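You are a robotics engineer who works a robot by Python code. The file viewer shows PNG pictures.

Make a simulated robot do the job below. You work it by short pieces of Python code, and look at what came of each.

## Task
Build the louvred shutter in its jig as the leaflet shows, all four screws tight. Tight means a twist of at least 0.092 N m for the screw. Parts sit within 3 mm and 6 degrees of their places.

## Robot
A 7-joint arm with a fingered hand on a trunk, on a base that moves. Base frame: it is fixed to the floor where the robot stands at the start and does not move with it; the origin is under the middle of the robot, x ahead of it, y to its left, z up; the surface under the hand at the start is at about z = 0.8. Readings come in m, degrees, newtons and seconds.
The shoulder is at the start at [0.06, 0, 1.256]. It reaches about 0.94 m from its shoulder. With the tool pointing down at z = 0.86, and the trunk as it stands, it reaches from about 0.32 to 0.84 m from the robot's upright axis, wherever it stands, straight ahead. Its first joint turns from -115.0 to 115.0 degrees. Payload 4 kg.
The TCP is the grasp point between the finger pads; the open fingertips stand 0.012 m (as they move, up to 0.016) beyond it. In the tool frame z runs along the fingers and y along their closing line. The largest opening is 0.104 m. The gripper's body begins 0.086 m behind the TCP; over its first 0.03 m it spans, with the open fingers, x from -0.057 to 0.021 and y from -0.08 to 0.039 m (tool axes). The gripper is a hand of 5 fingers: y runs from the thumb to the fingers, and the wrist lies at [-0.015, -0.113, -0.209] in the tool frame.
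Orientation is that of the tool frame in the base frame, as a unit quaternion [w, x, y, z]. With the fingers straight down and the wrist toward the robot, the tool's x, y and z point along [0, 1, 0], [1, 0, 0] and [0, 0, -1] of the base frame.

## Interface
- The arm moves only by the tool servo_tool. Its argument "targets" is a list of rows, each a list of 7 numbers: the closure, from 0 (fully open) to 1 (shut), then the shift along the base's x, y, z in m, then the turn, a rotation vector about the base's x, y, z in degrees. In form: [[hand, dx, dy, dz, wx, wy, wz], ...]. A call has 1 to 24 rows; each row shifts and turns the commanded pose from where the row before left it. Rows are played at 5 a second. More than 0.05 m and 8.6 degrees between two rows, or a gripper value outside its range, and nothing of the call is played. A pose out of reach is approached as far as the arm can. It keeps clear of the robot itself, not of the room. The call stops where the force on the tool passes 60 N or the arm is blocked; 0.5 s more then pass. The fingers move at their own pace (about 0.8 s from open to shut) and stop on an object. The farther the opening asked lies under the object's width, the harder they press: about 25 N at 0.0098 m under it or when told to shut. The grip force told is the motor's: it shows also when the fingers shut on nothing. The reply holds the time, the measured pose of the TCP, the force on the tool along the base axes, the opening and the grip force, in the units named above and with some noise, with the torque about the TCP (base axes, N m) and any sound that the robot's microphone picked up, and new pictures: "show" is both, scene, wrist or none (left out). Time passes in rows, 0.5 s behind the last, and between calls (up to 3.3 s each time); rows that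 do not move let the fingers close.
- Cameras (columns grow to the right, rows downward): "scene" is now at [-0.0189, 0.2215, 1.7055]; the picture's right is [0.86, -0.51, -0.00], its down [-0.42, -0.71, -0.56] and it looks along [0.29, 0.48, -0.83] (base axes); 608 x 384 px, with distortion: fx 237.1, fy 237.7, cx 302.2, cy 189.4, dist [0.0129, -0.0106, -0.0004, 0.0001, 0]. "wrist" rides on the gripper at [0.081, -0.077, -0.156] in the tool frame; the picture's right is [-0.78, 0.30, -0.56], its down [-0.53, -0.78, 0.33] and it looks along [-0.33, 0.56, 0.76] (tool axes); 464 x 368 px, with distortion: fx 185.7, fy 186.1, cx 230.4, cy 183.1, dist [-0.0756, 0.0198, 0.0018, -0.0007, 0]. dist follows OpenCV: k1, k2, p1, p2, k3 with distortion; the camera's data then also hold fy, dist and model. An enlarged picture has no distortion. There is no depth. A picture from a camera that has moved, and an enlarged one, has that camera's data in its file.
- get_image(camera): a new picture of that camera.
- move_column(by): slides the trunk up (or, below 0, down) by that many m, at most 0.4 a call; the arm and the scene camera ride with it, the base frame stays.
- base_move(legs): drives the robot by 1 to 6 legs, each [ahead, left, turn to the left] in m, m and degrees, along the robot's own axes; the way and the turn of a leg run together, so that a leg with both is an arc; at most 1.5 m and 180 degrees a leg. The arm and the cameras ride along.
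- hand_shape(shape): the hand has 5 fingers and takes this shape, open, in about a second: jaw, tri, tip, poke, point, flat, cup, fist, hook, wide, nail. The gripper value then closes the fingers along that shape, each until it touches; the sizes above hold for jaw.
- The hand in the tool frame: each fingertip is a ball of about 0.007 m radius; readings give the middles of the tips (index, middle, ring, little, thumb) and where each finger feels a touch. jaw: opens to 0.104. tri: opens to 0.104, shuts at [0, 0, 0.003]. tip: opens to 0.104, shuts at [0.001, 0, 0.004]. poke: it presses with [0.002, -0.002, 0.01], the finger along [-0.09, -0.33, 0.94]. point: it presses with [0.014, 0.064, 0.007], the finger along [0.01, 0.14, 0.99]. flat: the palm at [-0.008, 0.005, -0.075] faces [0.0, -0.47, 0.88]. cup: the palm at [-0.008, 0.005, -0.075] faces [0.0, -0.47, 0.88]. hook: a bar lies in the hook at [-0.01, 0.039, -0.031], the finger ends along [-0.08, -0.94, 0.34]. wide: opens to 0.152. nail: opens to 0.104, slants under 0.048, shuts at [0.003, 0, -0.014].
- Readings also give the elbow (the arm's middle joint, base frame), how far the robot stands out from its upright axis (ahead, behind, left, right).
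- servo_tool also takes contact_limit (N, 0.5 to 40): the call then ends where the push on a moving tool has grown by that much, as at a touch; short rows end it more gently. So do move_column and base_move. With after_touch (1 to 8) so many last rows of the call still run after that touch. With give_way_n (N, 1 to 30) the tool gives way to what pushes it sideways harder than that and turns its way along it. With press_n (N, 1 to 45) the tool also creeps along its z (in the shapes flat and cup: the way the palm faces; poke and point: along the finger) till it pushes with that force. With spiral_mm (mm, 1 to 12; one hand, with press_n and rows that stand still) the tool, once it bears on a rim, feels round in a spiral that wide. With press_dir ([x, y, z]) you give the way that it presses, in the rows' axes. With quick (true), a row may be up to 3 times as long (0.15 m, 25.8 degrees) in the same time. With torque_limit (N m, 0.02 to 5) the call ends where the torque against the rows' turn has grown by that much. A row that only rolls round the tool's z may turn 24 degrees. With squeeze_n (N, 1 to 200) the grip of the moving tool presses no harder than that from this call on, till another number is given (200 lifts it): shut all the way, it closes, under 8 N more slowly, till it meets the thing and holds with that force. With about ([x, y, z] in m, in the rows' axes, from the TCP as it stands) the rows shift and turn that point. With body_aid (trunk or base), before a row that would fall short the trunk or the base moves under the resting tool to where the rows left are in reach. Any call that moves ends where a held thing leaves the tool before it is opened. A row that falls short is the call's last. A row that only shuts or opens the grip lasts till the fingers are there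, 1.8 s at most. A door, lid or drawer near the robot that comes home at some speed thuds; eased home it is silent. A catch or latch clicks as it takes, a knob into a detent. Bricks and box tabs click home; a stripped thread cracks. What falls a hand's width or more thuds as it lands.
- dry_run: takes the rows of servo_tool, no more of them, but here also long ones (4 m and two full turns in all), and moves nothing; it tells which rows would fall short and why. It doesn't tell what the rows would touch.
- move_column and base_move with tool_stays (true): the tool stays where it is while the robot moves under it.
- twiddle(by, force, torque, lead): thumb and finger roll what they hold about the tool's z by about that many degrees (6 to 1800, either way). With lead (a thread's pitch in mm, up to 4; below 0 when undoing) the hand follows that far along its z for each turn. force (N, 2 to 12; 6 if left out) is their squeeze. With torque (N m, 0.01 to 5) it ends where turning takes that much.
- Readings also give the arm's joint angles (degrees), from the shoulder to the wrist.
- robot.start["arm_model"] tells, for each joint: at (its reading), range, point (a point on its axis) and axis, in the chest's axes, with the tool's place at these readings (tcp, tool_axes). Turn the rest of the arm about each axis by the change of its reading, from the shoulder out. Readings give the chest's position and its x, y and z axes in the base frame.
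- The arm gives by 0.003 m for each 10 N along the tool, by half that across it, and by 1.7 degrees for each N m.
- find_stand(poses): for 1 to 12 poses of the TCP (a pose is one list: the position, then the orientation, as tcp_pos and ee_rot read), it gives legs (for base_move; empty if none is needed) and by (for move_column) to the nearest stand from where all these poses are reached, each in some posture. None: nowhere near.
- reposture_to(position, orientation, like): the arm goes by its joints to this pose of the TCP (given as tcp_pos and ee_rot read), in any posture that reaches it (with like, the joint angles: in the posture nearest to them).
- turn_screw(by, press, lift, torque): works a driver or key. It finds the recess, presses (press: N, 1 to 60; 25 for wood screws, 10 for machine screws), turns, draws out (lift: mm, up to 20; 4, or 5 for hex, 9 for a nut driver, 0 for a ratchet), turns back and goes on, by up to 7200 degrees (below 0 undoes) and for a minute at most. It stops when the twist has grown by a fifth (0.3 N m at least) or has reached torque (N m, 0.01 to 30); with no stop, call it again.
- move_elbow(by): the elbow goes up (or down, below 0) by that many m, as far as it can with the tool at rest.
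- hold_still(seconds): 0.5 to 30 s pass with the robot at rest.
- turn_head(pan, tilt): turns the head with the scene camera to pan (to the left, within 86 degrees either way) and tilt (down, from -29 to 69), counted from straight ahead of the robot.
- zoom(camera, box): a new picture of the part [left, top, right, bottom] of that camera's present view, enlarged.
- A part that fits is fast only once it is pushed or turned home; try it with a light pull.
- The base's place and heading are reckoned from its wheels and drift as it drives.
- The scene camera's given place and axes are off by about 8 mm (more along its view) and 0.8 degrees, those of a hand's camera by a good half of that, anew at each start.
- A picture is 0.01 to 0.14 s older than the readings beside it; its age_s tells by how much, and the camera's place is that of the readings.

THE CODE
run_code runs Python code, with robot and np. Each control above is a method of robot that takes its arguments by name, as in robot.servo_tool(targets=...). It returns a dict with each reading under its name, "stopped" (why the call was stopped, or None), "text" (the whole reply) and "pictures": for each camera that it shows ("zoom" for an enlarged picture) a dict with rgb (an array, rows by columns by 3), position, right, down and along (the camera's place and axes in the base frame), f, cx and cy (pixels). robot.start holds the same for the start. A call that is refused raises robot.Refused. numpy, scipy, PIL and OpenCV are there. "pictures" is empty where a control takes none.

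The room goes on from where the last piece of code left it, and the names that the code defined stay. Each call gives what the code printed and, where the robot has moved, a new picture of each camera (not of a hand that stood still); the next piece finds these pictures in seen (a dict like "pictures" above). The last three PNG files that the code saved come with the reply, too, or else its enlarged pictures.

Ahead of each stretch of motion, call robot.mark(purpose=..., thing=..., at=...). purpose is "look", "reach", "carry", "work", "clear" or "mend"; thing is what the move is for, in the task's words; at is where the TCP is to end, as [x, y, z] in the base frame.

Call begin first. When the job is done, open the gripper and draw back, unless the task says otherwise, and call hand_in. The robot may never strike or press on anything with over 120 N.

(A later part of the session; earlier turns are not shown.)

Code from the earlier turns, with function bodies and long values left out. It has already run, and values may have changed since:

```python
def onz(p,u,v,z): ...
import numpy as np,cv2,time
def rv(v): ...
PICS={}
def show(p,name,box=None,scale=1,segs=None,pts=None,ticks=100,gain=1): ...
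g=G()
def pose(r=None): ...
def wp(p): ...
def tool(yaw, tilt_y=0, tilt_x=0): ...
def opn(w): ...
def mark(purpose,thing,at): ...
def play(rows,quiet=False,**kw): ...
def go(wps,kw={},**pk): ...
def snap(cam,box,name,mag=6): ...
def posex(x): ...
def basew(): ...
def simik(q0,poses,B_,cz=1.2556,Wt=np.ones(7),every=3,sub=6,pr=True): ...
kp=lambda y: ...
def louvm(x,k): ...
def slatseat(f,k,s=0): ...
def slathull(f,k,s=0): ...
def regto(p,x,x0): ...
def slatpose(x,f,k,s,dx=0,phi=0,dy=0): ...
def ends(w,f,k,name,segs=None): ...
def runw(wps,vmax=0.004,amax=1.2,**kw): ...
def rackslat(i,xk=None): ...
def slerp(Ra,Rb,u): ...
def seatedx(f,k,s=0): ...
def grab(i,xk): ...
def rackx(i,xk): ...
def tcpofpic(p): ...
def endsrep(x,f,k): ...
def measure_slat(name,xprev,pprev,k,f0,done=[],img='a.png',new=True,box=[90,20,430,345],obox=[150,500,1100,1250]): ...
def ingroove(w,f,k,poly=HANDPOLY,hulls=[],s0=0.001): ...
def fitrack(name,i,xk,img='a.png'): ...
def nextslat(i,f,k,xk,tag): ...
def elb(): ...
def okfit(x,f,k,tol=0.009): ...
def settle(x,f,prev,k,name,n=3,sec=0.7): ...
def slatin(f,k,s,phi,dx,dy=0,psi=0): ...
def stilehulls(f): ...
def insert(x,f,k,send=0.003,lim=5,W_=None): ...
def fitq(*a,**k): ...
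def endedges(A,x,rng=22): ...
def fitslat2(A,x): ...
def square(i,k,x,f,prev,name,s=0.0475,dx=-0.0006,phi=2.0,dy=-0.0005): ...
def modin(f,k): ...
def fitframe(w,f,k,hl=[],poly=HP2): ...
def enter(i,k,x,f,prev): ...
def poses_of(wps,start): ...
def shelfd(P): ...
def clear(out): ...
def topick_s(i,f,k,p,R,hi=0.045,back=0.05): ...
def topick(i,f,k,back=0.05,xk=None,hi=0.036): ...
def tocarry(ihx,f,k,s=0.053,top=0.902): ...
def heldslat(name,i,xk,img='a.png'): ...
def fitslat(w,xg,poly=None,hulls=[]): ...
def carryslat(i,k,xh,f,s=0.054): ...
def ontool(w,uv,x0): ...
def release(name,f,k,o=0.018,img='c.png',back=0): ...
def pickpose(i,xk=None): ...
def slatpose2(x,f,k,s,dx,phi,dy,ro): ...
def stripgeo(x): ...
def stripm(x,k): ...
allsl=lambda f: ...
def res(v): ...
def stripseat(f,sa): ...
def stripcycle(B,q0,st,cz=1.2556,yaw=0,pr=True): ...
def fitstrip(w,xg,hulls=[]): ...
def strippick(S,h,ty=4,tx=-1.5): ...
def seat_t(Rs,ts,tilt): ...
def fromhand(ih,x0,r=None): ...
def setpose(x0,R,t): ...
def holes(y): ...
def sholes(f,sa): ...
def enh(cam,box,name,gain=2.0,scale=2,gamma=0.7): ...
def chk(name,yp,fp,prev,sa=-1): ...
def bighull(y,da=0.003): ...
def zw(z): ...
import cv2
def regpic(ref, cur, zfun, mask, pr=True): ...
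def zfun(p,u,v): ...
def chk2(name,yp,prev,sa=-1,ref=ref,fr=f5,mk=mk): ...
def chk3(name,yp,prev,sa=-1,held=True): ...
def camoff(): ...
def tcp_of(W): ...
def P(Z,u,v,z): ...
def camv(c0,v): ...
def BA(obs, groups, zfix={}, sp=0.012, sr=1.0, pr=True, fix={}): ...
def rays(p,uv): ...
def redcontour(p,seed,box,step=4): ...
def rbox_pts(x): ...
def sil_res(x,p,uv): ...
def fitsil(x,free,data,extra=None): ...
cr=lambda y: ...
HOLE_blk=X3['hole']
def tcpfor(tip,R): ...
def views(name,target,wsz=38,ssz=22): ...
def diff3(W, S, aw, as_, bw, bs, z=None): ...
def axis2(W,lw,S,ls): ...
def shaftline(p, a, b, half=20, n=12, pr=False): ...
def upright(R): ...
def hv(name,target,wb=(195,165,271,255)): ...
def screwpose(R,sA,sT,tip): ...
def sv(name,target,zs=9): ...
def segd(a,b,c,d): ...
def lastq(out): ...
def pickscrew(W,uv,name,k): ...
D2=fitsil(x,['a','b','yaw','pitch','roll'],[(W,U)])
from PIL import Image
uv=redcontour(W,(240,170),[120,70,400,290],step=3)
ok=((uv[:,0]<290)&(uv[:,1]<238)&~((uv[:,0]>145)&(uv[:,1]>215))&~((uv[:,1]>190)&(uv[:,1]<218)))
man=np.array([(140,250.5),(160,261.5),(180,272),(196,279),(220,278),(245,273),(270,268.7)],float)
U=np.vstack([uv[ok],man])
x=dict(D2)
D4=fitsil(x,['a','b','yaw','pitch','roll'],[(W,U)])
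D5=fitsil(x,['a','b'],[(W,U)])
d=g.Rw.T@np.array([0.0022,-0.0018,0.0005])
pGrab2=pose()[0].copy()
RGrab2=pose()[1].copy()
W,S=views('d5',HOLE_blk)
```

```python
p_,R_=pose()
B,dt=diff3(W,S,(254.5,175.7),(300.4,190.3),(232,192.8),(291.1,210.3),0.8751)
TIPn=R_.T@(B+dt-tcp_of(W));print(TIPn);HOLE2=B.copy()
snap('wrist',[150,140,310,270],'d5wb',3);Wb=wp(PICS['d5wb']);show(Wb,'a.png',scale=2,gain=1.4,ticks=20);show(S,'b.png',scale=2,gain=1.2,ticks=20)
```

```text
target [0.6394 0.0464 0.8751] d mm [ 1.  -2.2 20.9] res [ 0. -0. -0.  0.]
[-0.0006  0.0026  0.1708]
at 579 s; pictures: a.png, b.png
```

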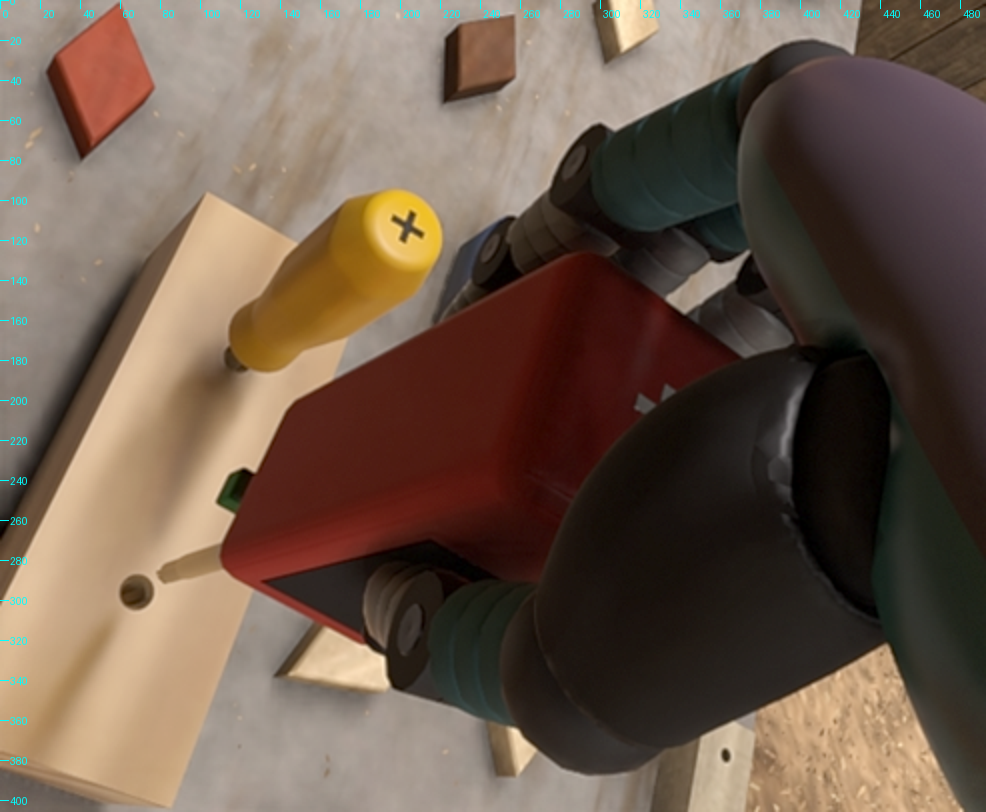

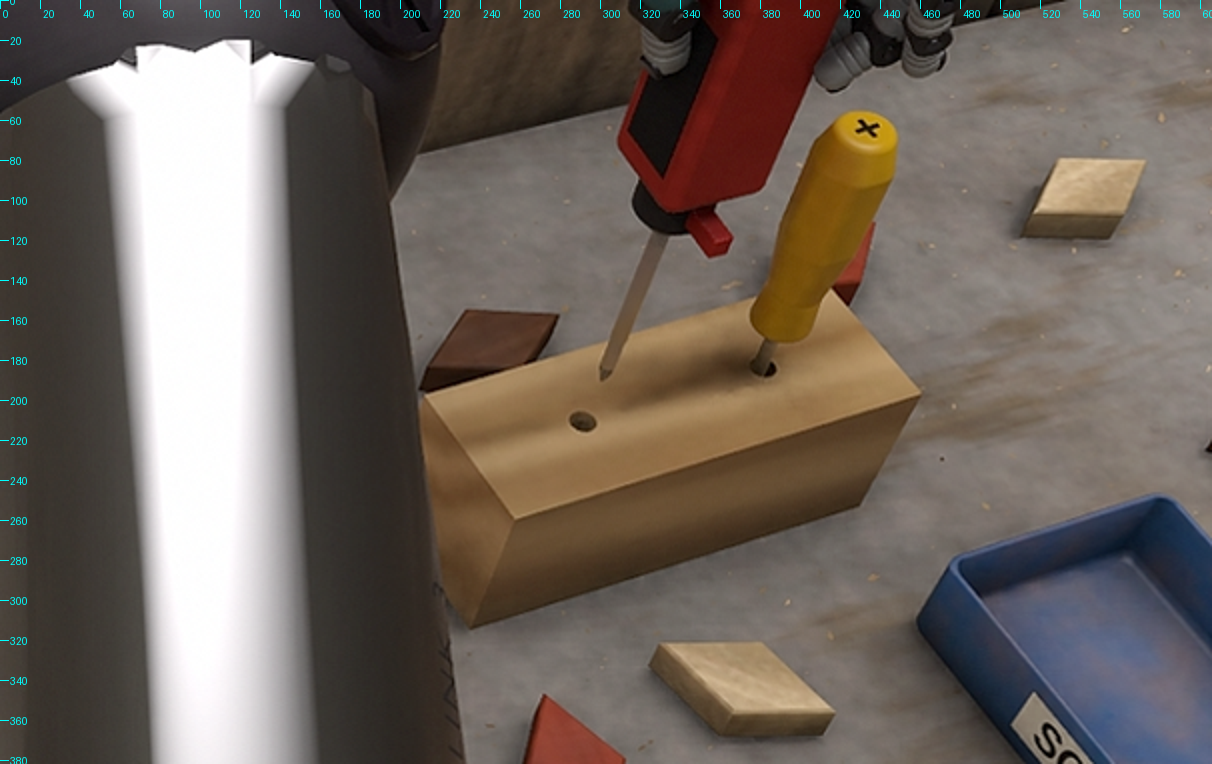

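```python
TIP=TIPn.copy()
uv=redcontour(Wb,(220,220),[105,115,400,330],step=3)
ok=((uv[:,0]<285)&(uv[:,1]<286)&~((uv[:,0]>128)&(uv[:,1]>255))&~((uv[:,1]>230)&(uv[:,1]<258)))
man=np.array([(125,290.5),(145,302),(165,313.5)],float)
U=np.vstack([uv[ok],man])
x=dict(D4);x['z']+=0.087;x['a']+=0.002
tipw=B+dt
def ex(y):
    R,t=posex(y);v=R.T@(tipw-t);return v[:2]*1500
D6=fitsil(x,['a','b','yaw','pitch','roll'],[(Wb,U)],extra=ex)
Rd,td=posex(D6);AXn=R_.T@(Rd@[0,0,-1.]);print(AXn,R_.T@(td+Rd@[0,0,-0.052]-tcp_of(Wb)))
AX=AXn
HOLES={'FR':np.array([0.5658,0.2033,0.8572]),'FL':np.array([0.572,0.5537,0.8572]),'NL':np.array([0.3767,0.556,0.8572]),'NR':np.array([0.3715,0.2072,0.8572])}
def drvR(yaw):
    R=tool(yaw,0,0);return rv(upright(R))@R
q0=np.array(g.last['joint angles'])
cur=pose();wpsall=[]
for k,yaw in (('FR',-92),('FL',-100),('NL',-108),('NR',-100)):
    R=drvR(yaw);p=tcpfor(HOLES[k]+[0,0,0.02],R);print(k,p)
    out=simik(q0,poses_of([(p,R)],cur),basew(),every=50);q0=lastq(out);cur=(p,R)
    cam=np.array([0.044,0.666,1.71]);pts=out[-1][3]
    print([round(segd(cam,HOLES[k]+[0,0,0.013],pts[i],pts[j]),3) for i,j in((1,3),(3,5),(5,6))],clear(out))
```

```text
med 0.98 {'a': 0.6384, 'b': 0.0471, 'yaw': -2.3957, 'pitch': -0.4896, 'roll': 0.9644}
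[ 0.0038 -0.0218  0.9998] [-0.0013 -0.0002  0.0004]
FR [0.5673 0.2096 1.0479]
0 [ 18.  74. -50.  43.  18.  52.  55.] sw -47 err 0.0
5 [ -9.  63. -55.  84.  17.  36.  61.] sw -46 err 0.0
[np.float64(0.09), np.float64(0.171), np.float64(0.172)] [0.471 0.471]
FL [0.5743 0.5597 1.0479]
0 [-11.  62. -55.  85.  17.  36.  62.] sw -47 err 0.0
9 [-51.  66. -61.  85.  19.  65.  97.] sw -53 err 0.0
[np.float64(0.094), np.float64(0.168), np.float64(0.183)] [0.271 0.271]
NL [0.3799 0.5616 1.0479]
0 [-53.  66. -61.  88.  19.  64.  98.] sw -53 err 0.0
6 [-76.  56. -67. 120.  21.  57. 105.] sw -49 err 0.0
[np.float64(0.083), np.float64(0.159), np.float64(0.14)] [0.264 0.264]
NR [0.3738 0.2132 1.0479]
0 [-74.  55. -67. 122.  20.  55. 103.] sw -49 err 0.0
9 [-10.  48. -57. 117.  10.  16.  61.] sw -39 err 0.0
[np.float64(0.082), np.float64(0.156), np.float64(0.138)] [0.274 0.274]
at 579 s; pictures: none, as the robot has not moved
```

```python
def cline(p,a,b,half):
    o=shaftline(p,a,b,half=half);a,b=np.array(a,float),np.array(b,float);t=(b-a)/np.linalg.norm(b-a);nn=np.array([-t[1],t[0]])
    m=(o[:,1]+o[:,2])/2;k=np.polyfit(o[:,0],m,1);print(np.round(m,1),np.round(o[:,2]-o[:,1],1));return [a+nn*k[1],b+nn*(k[0]+k[1])]
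ls=cline(S,(327.5,122),(309.7,166),8);lw=cline(W,(312,158),(283,167),20)
d,ang=axis2(W,lw,S,ls);print(R_.T@d,ang)
im=Wb['rgb'].copy()
for u,v in U: cv2.circle(im,(int(round(u)),int(round(v))),1,(0,255,0),-1)
Image.fromarray(im).resize((im.shape[1]*2,im.shape[0]*2)).save('a.png')
x=dict(D4);x['z']+=0.087;x['a']+=0.002
D6=fitsil(x,['a','b','yaw','pitch','roll'],[(Wb,U)])
Rd,td=posex(D6);print(R_.T@(Rd@[0,0,-1.]),R_.T@(td+Rd@[0,0,-0.052]-tcp_of(Wb)))
```

```text
[-0.3 -0.2 -0.2 -0.1 -0.2 -0.3 -0.2 -0.1 -0.1 -0.1 -0.2 -0.2] [9.  9.2 8.8 9.  8.8 9.  8.8 8.6 8.6 8.6 8.8 8.8]
[-0.4 -0.4 -0.4 -0.4 -0.4 -0.4 -0.4 -0.5 -0.5 -0.5 -0.4 -0.5] [26.  26.  26.  26.  25.6 25.6 25.6 25.4 25.  25.  24.8 24.6]
[0.0167 0.0131 0.9998] 87.310460694546
med 0.92 {'a': 0.6409, 'b': 0.0511, 'yaw': -1.8143, 'pitch': 0.916, 'roll': -1.4369}
[-0.0212  0.0198  0.9996] [-0.0002 -0.0021  0.0004]
at 579 s; pictures: a.png
```

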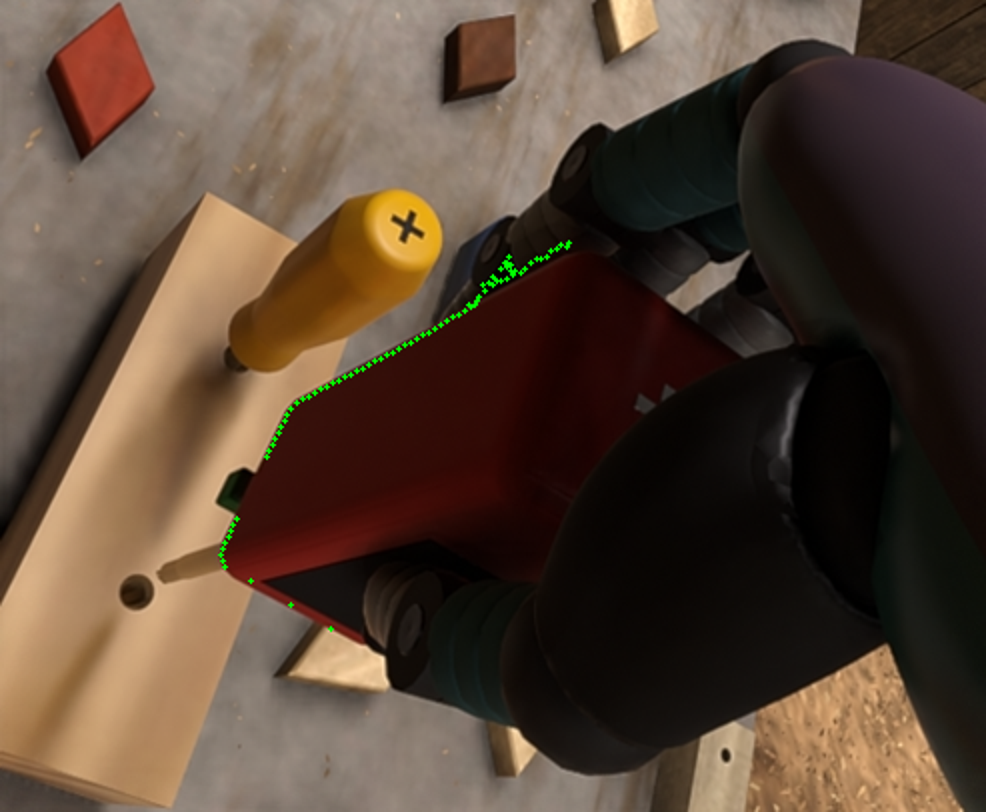

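```python
AX=np.array([0.008,0.014,1.]);AX/=np.linalg.norm(AX)
R=drvR(-92);p=tcpfor(HOLES['FR']+[0,0,0.020],R)
mark('carry','electric driver',p)
r=go([(p+[0.015,-0.03,0.02],R),(p,R)],vmax=0.035,ease=3)
def dv(name,k,dz=0.013):
    W,S=views(name,HOLES[k]+[0,0,dz])
    show(W,'a.png',box=[180,140,320,240],scale=8,gain=1.3,ticks=10);show(S,'b.png',box=[265,150,335,225],scale=12,gain=1.2,ticks=10)
    return W,S
W,S=dv('e1','FR')
```

```text
t 581.4 p [0.5683 0.2044 1.0488] y [-0.03  -1.    -0.008] z [-0.008  0.008 -1.   ] F [ 0.4 -0.4 -3.5] M [-0.03 -0.01 -0.02] open 0.0343 grip 24.8 q [-6.4, 60.9, -52.6, 84.1, 16.5, 35.5, 58.7] | stop: None | touch: [[0.0071, 0.0211, 0.0047], [-0.0101, 0.0212, 0.0039], [-0.0238, 0.0173, 0.0001], -, [0.0013, -0.0213, 0.0028]] ; joints allow a turn about the tool's z of: [90.0, -200.0]
at 581 s; pictures: scene, wrist, a.png, b.png
```

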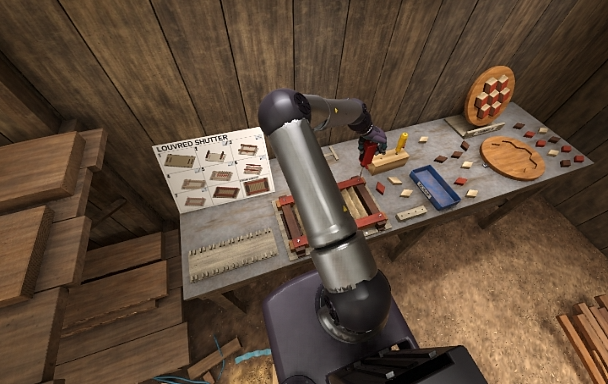

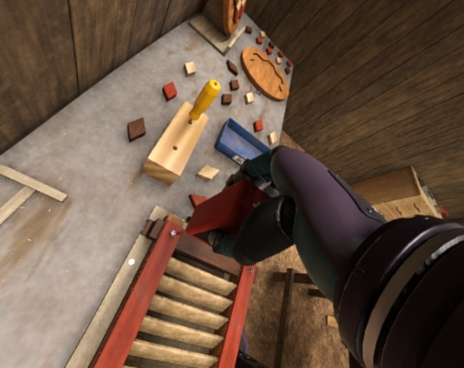

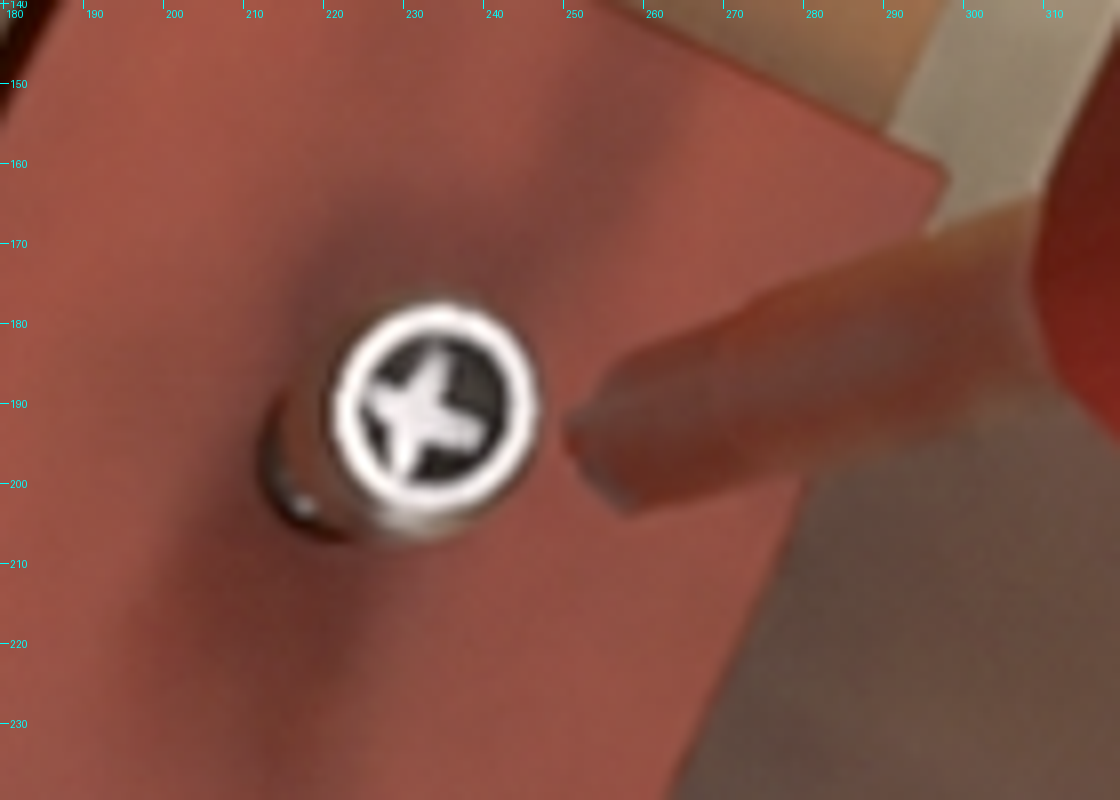

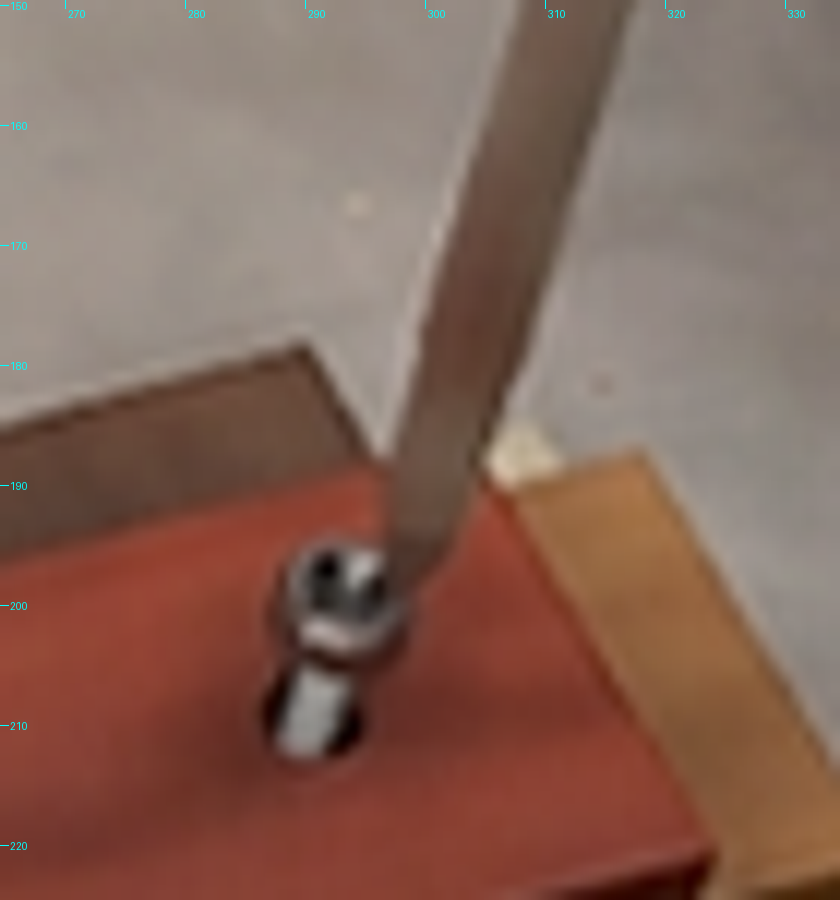

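```python
B,dt=diff3(W,S,(253,195.5),(297.8,199.5),(234.1,190.6),(293.3,198.6),0.870)
p_,R_=pose();print(R_.T@(B+dt-tcp_of(W)),tcp_of(W))
# head relative to the hole
B2,dh=diff3(W,S,(234.1,190.6),(293.3,198.6),(221.5,197.3),(290.6,209.2),0.8572)
```

```text
target [0.5676 0.2039 0.87  ] d mm [-4.7 -0.   4.5] res [ 0.1 -0.1 -0.3  0.1]
[-0.0039  0.0031  0.1737] [0.5684 0.2054 1.0482]
target [0.5671 0.2043 0.8572] d mm [ 0.5 -0.4 12.4] res [-0.2  0.2  0.8 -0.1]
at 581 s; pictures: none, as the robot has not moved
```

```python
def tipray(Wp,uv,R):
    r_=rays(Wp,np.array([uv],float))[0];r_=R.T@r_;o=np.array([0.081,-0.077,-0.156]);return o+r_*(0.172-o[2])/r_[2]
print(tipray(W,(253,195.5),R_),tipray(wp(PICS['d5w']),(254.5,175.7),np.array(RGrab2)))
snap('wrist',[150,140,310,270],'e1wb',3);Wb2=wp(PICS['e1wb'])
a=Wb['rgb'].astype(float);b=Wb2['rgb'].astype(float)
m=np.stack([a.mean(2),b.mean(2),b.mean(2)],2)
Image.fromarray(np.clip(m*1.6,0,255).astype(np.uint8)[150:380,50:330]).resize((1120,920),Image.BICUBIC).save('a.png')
```

```text
[-0.0005  0.0047  0.172 ] [0.002  0.0041 0.172 ]
at 581 s; pictures: a.png
```

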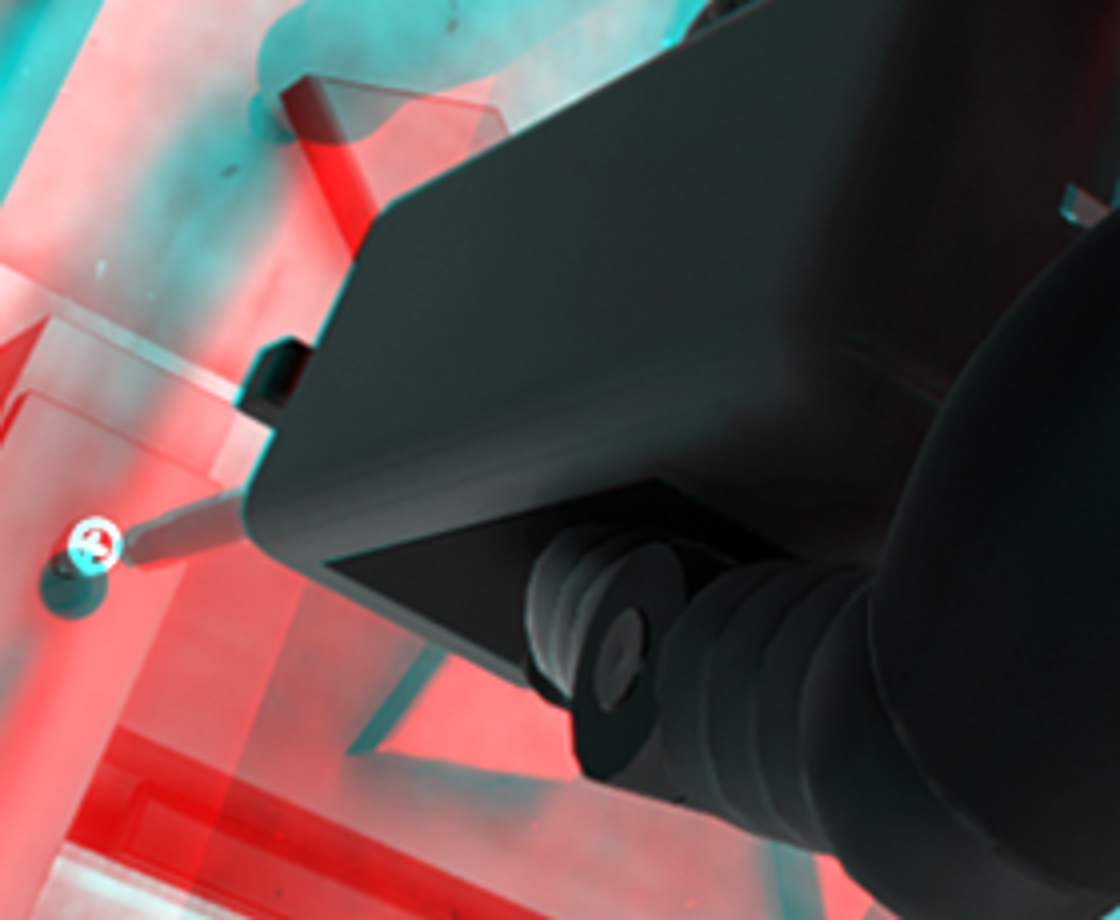

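```python
TIP=np.array([-0.003,0.003,0.173]);AX=np.array([-0.004,0.016,1.]);AX/=np.linalg.norm(AX)
p_,R_=pose();w=upright(R_);print(w)
def tipmove(d,w=np.zeros(3),n=2,**kw):
    p_,R_=pose();R2=rv(w)@R_;dp=np.array(d)+R_@TIP-R2@TIP
    ks={1:[1],2:[0.55,0.45],3:[0.35,0.4,0.25]}[n]
    return play([[g.grip,*(g.Rw.T@(dp*k)),*(g.Rw.T@(np.array(w)*k))] for k in ks],**kw)
r=tipmove([0.0045,0.0001,-0.0008],w*0.7)
W,S=dv('e2','FR')
```

```text
[ 0.4433 -0.7354  0.    ]
t 582.2 p [0.57   0.2038 1.0483] y [-0.03  -0.999 -0.018] z [ 0.002  0.018 -1.   ] F [ 0.3  0.9 -2.5] M [-0.03 -0.02 -0.02] open 0.0343 grip 24.8 q [-5.6, 60.6, -52.0, 83.8, 16.9, 35.3, 58.3] | stop: None | touch: [[0.0064, 0.0211, 0.0032], [-0.0096, 0.0216, 0.0038], [-0.0239, 0.0181, 0.0004], -, [0.0008, -0.0212, 0.0027]] ; joints allow a turn about the tool's z of: [90.0, -200.0]
at 582 s; pictures: scene, wrist, a.png, b.png
```

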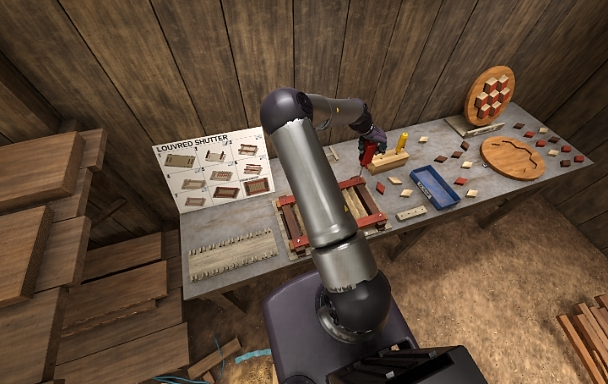

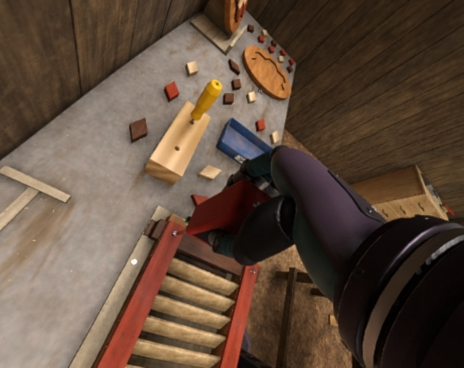

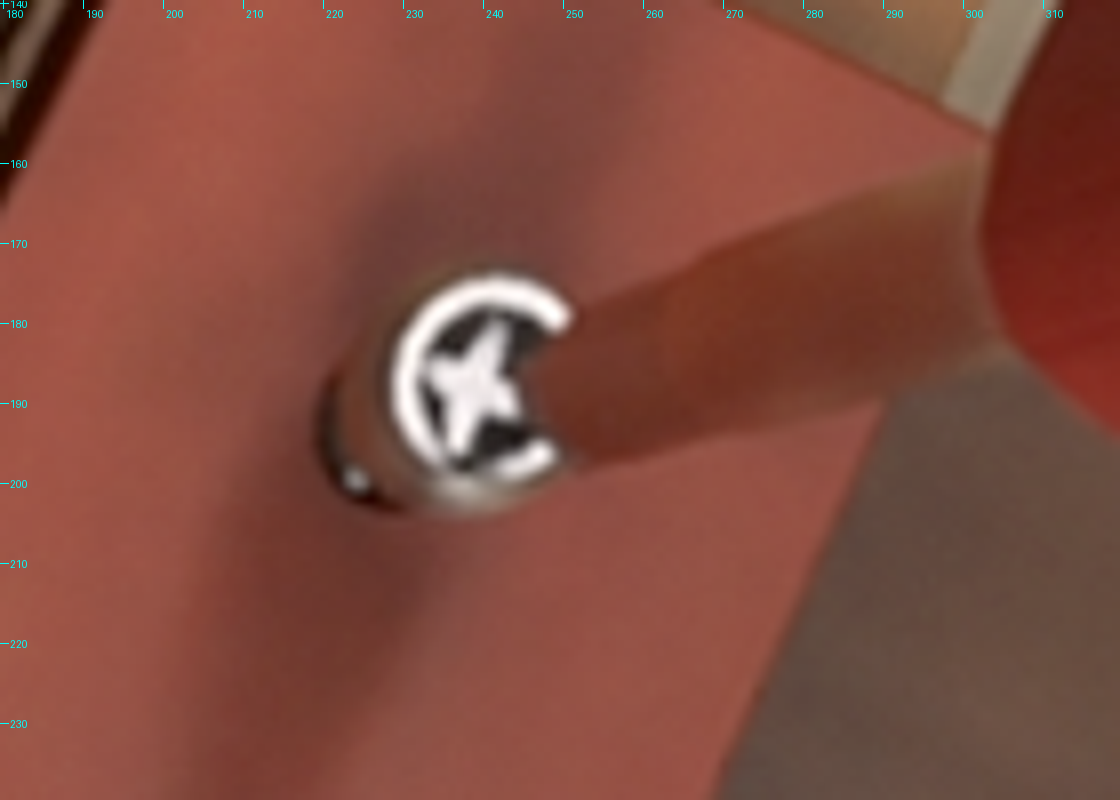

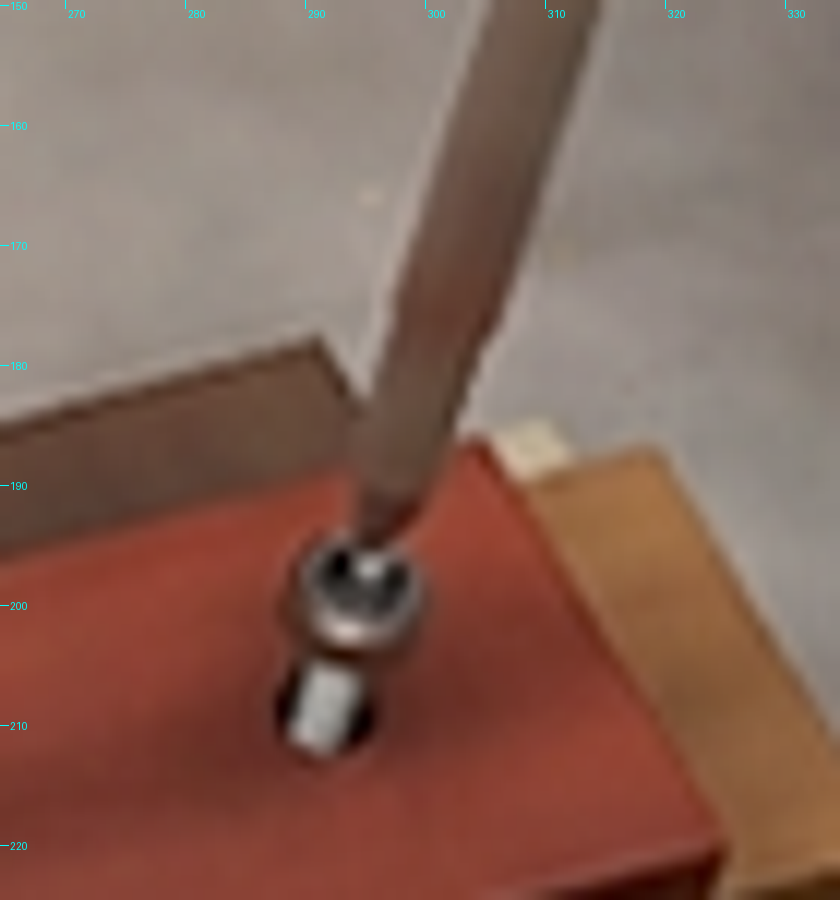

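```python
B,dt=diff3(W,S,(246.5,189.5),(295.1,195.3),(241.2,186.8),(294.6,198.2),0.870)
print(tcp_of(W))
```

```text
target [0.5672 0.2027 0.87  ] d mm [-0.6  1.1  4.7] res [ 0.  -0.  -0.2  0. ]
[0.5705 0.2041 1.0484]
at 582 s; pictures: none, as the robot has not moved
```

```python
mark('work','screw',tcpfor(HOLES['FR'],pose()[1]))
ds=[np.array([0.0006,-0.001,-0.002]),np.array([0,0,-0.002]),np.array([0,0,-0.002]),np.array([0,0,-0.0015]),np.array([0,0,-0.0015]),np.array([0,0,-0.001])]
r=play([[1,*(g.Rw.T@x),0,0,0] for x in ds],contact_limit=3)
W,S=dv('e3','FR');print(tcp_of(W))
```

```text
t 584.0 p [0.5706 0.2034 1.0417] y [-0.032 -0.999 -0.016] z [ 0.002  0.016 -1.   ] F [-0.7 -0.  -1.7] M [-0.08 -0.04 -0.01] open 0.0343 grip 25.4 q [-5.4, 61.4, -51.6, 83.5, 17.1, 34.8, 58.7] | stop: stopped in row 6: the force on the tool changed by as much as was asked; the commanded pose now lies on the row's line, as far along as the tool got | touch: [[0.0057, 0.021, 0.0045], [-0.0108, 0.0208, 0.0033], [-0.0241, 0.0177, -0.0008], -, [0.0, -0.021, 0.0031]] ; joints allow a turn about the tool's z of: [90.0, -200.0] ; stopped in row 6: the force on the tool changed by as much as was asked; the commanded pose now lies on the row's line, as far along as the tool got
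[0.5708 0.2028 1.0411]
at 584 s; pictures: scene, wrist, a.png, b.png
```

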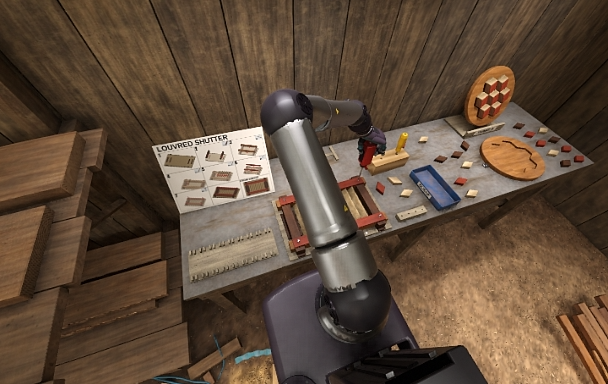

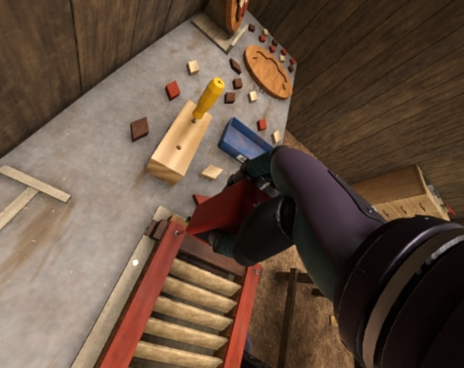

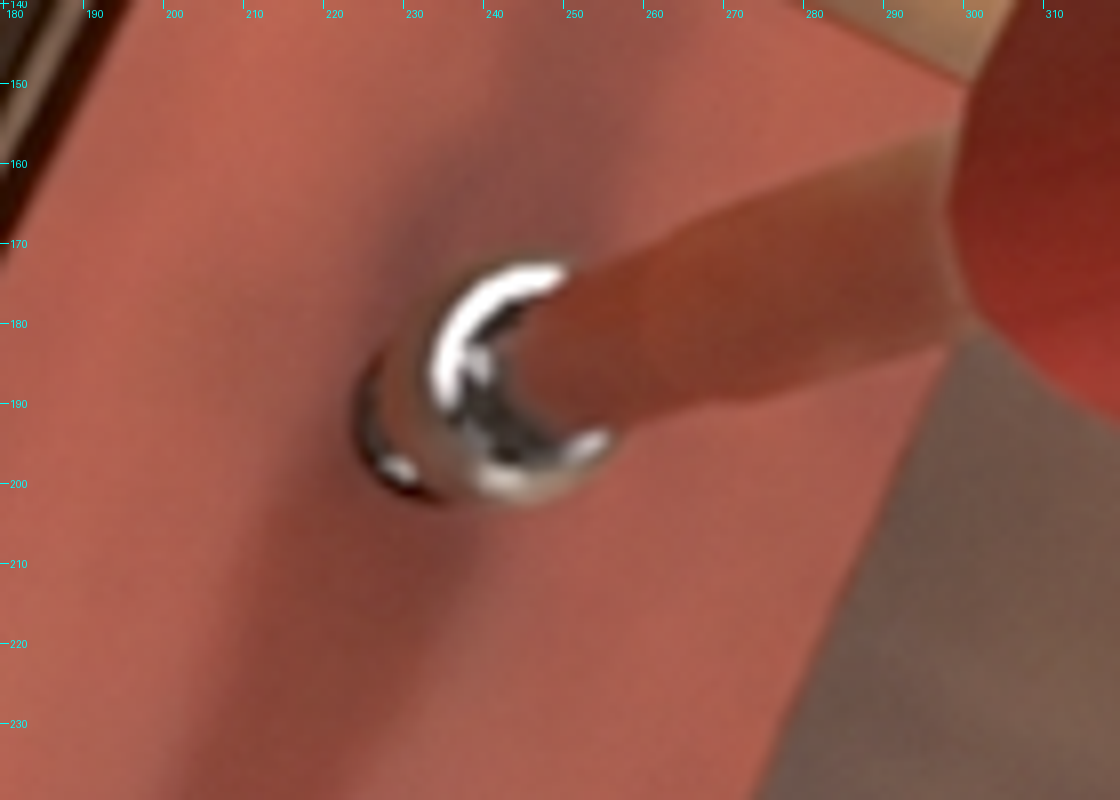

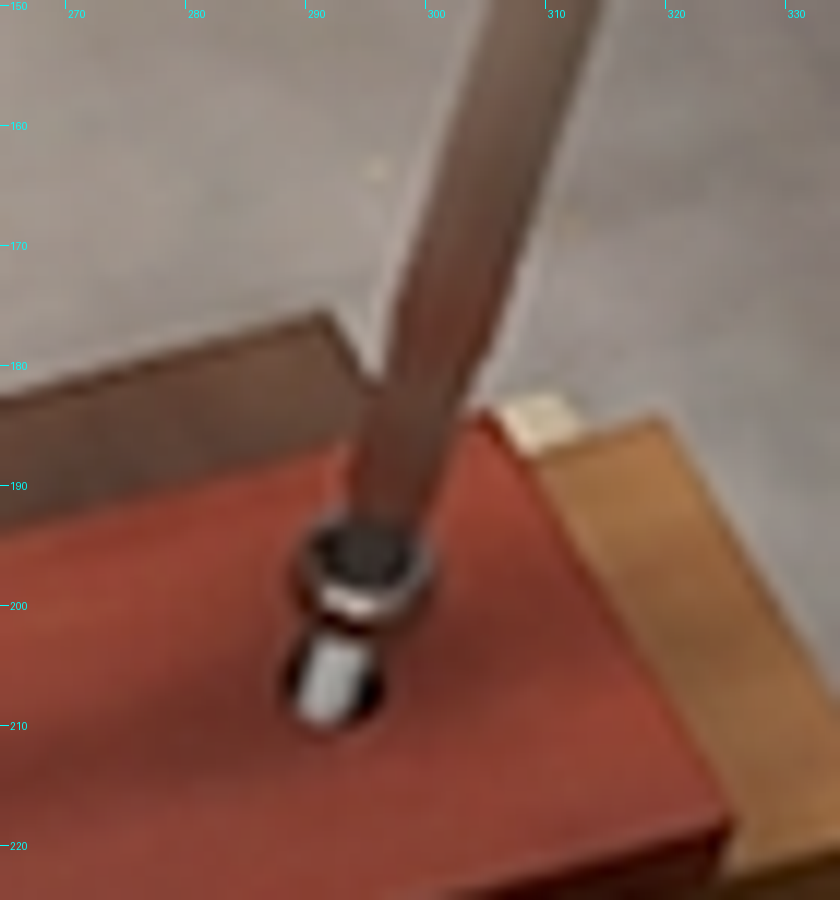

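```python
r=play([[1,0,0,0,0,0,0]]*10,press_n=14,press_dir=[0,0,-1])
print(r['text'])
W,S=dv('e4','FR',0.009);print(tcp_of(W))
```

```text
t 586.3 p [0.5726 0.2023 1.0357] y [-0.03  -0.999 -0.017] z [ 0.006  0.017 -1.   ] F [-0.4 -0.2  7.7] M [-0.03  0.05  0.03] open 0.0348 grip 25.1 q [-5.1, 62.2, -51.3, 83.1, 17.3, 34.2, 59.0] | stop: None | mean force: [0.12, -0.27, 7.35] ; touch: [[0.0066, 0.0212, 0.004], [-0.0121, 0.0209, 0.0026], [-0.0243, 0.0176, -0.0005], -, [-0.0003, -0.0212, 0.0018]] ; joints allow a turn about the tool's z of: [90.0, -200.0]
time: 586.3
tcp_pos: [0.435, 0.4238, 1.0357]
ee_rot: [-0.009, 0.98, 0.2, 0.001]
ft_force: [-0.3, -0.4, 7.7]
mean force: [0.12, -0.27, 7.35]
torque: [-0.05, 0.03, 0.03]
opening: 0.0348
grasp_force: 25.1
shape: jaw
fingertips: [[0.0067, 0.0251, 0.004], [-0.0124, 0.025, 0.0033], [-0.027, 0.0204, -0.0002], [-0.0426, 0.0407, -0.0121], [0.0002, -0.0256, 0.0015]]
touch: [[0.0066, 0.0212, 0.004], [-0.0121, 0.0209, 0.0026], [-0.0243, 0.0176, -0.0005], -, [-0.0003, -0.0212, 0.0018]]
joint angles: [-5.1, 62.2, -51.3, 83.1, 17.3, 34.2, 59.0]
elbow: [0.1189, 0.682, 1.4186]
joints allow a turn about the tool's z of: [90.0, -200.0]
trunk travel left (down, up): [-0.837, 0.153]
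robot x, y, heading: [-0.2063, 0.5029, 25.0]
stands out: [0.591, 0.276, 0.276, 0.403]
chest position: [-0.2006, 0.5043, 1.2578]
chest axes: [[0.9069, 0.4213, -0.0014], [-0.4213, 0.9069, -0.0004], [0.001, 0.001, 1.0]]
head pan, tilt: [-20.0, 54.9]
[0.5729 0.2023 1.0353]
at 588 s; pictures: scene, wrist, a.png, b.png
```

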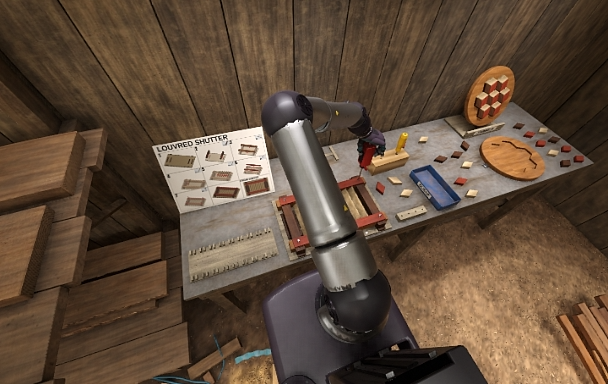

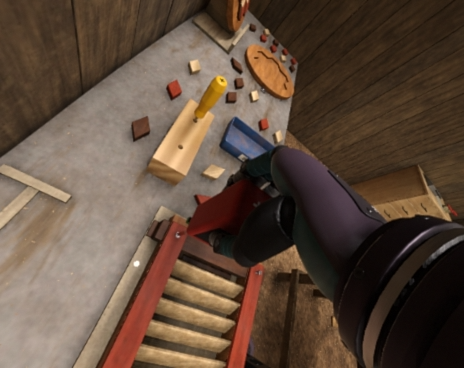

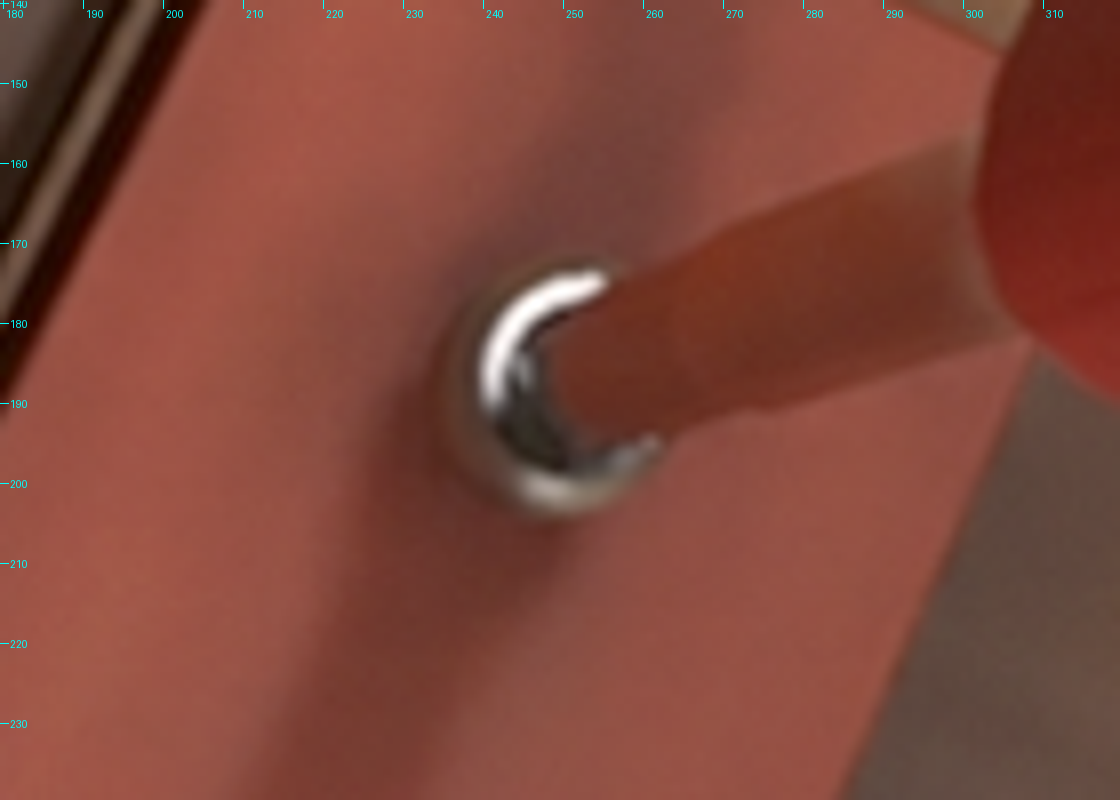

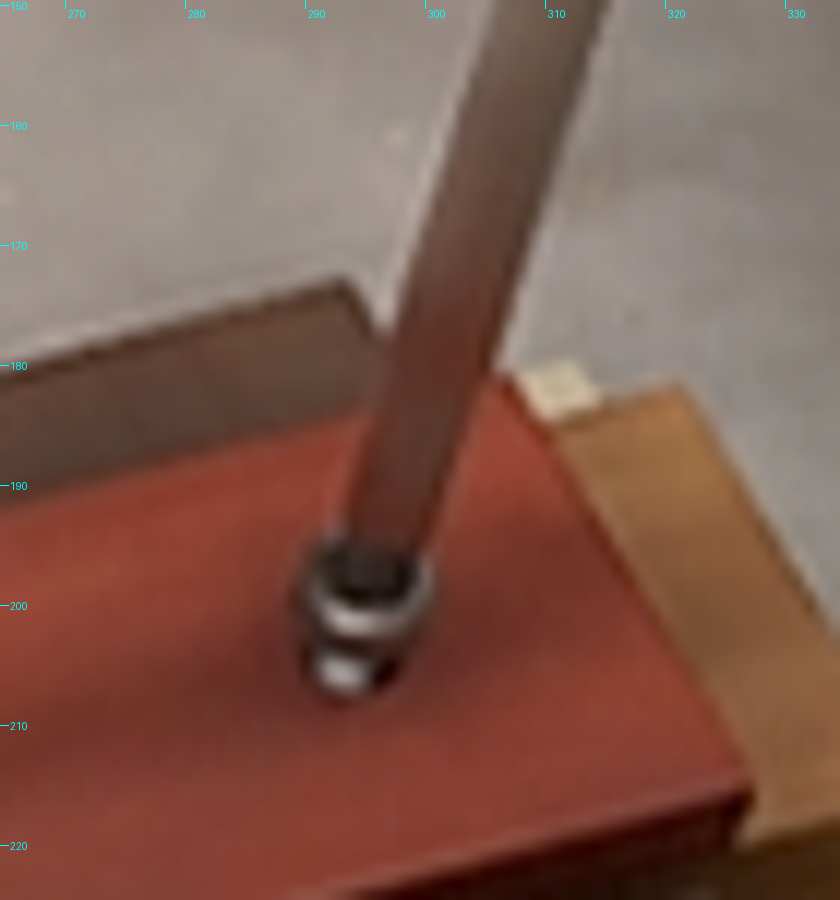

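```python
d=g.Rw.T@np.array([-0.0008,0.0003,0])
r=play([[1,*d,0,0,0]]*2+[[1,0,0,0,0,0,0]]*12,press_n=15,press_dir=[0,0,-1])
print(r['text'])
W,S=dv('e5','FR',0.005);print(tcp_of(W))
```

```text
t 594.5 p [0.569  0.2033 1.0306] y [-0.028 -1.    -0.013] z [ 0.005  0.013 -1.   ] F [-0.1  0.  12.5] M [-0.02  0.06  0.02] open 0.0345 grip 25.1 q [-5.1, 62.7, -50.9, 83.7, 17.5, 33.3, 59.0] | stop: None | mean force: [0.39, 0.08, 11.04] ; touch: [[0.007, 0.0189, 0.0032], [-0.0109, 0.0239, 0.0043], [-0.023, 0.0197, -0.0009], -, [-0.0069, -0.0212, 0.0024]] ; joints allow a turn about the tool's z of: [100.0, -200.0]
time: 594.5
tcp_pos: [0.4313, 0.4232, 1.0306]
ee_rot: [-0.007, 0.98, 0.201, 0.001]
ft_force: [-0.1, 0.0, 12.5]
mean force: [0.39, 0.08, 11.04]
torque: [-0.04, 0.05, 0.02]
opening: 0.0345
grasp_force: 25.1
shape: jaw
fingertips: [[0.008, 0.022, 0.0038], [-0.0095, 0.0286, 0.0035], [-0.027, 0.0204, -0.0002], [-0.0426, 0.0407, -0.0121], [-0.0095, -0.0263, 0.002]]
touch: [[0.007, 0.0189, 0.0032], [-0.0109, 0.0239, 0.0043], [-0.023, 0.0197, -0.0009], -, [-0.0069, -0.0212, 0.0024]]
joint angles: [-5.1, 62.7, -50.9, 83.7, 17.5, 33.3, 59.0]
elbow: [0.1203, 0.6849, 1.4157]
joints allow a turn about the tool's z of: [100.0, -200.0]
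trunk travel left (down, up): [-0.837, 0.153]
robot x, y, heading: [-0.2063, 0.5029, 25.0]
stands out: [0.589, 0.276, 0.276, 0.403]
chest position: [-0.201, 0.5043, 1.2579]
chest axes: [[0.9069, 0.4213, -0.0011], [-0.4213, 0.9069, -0.0006], [0.0007, 0.001, 1.0]]
head pan, tilt: [-20.0, 54.9]
[0.5696 0.2044 1.0297]
at 596 s; pictures: scene, wrist, a.png, b.png
```

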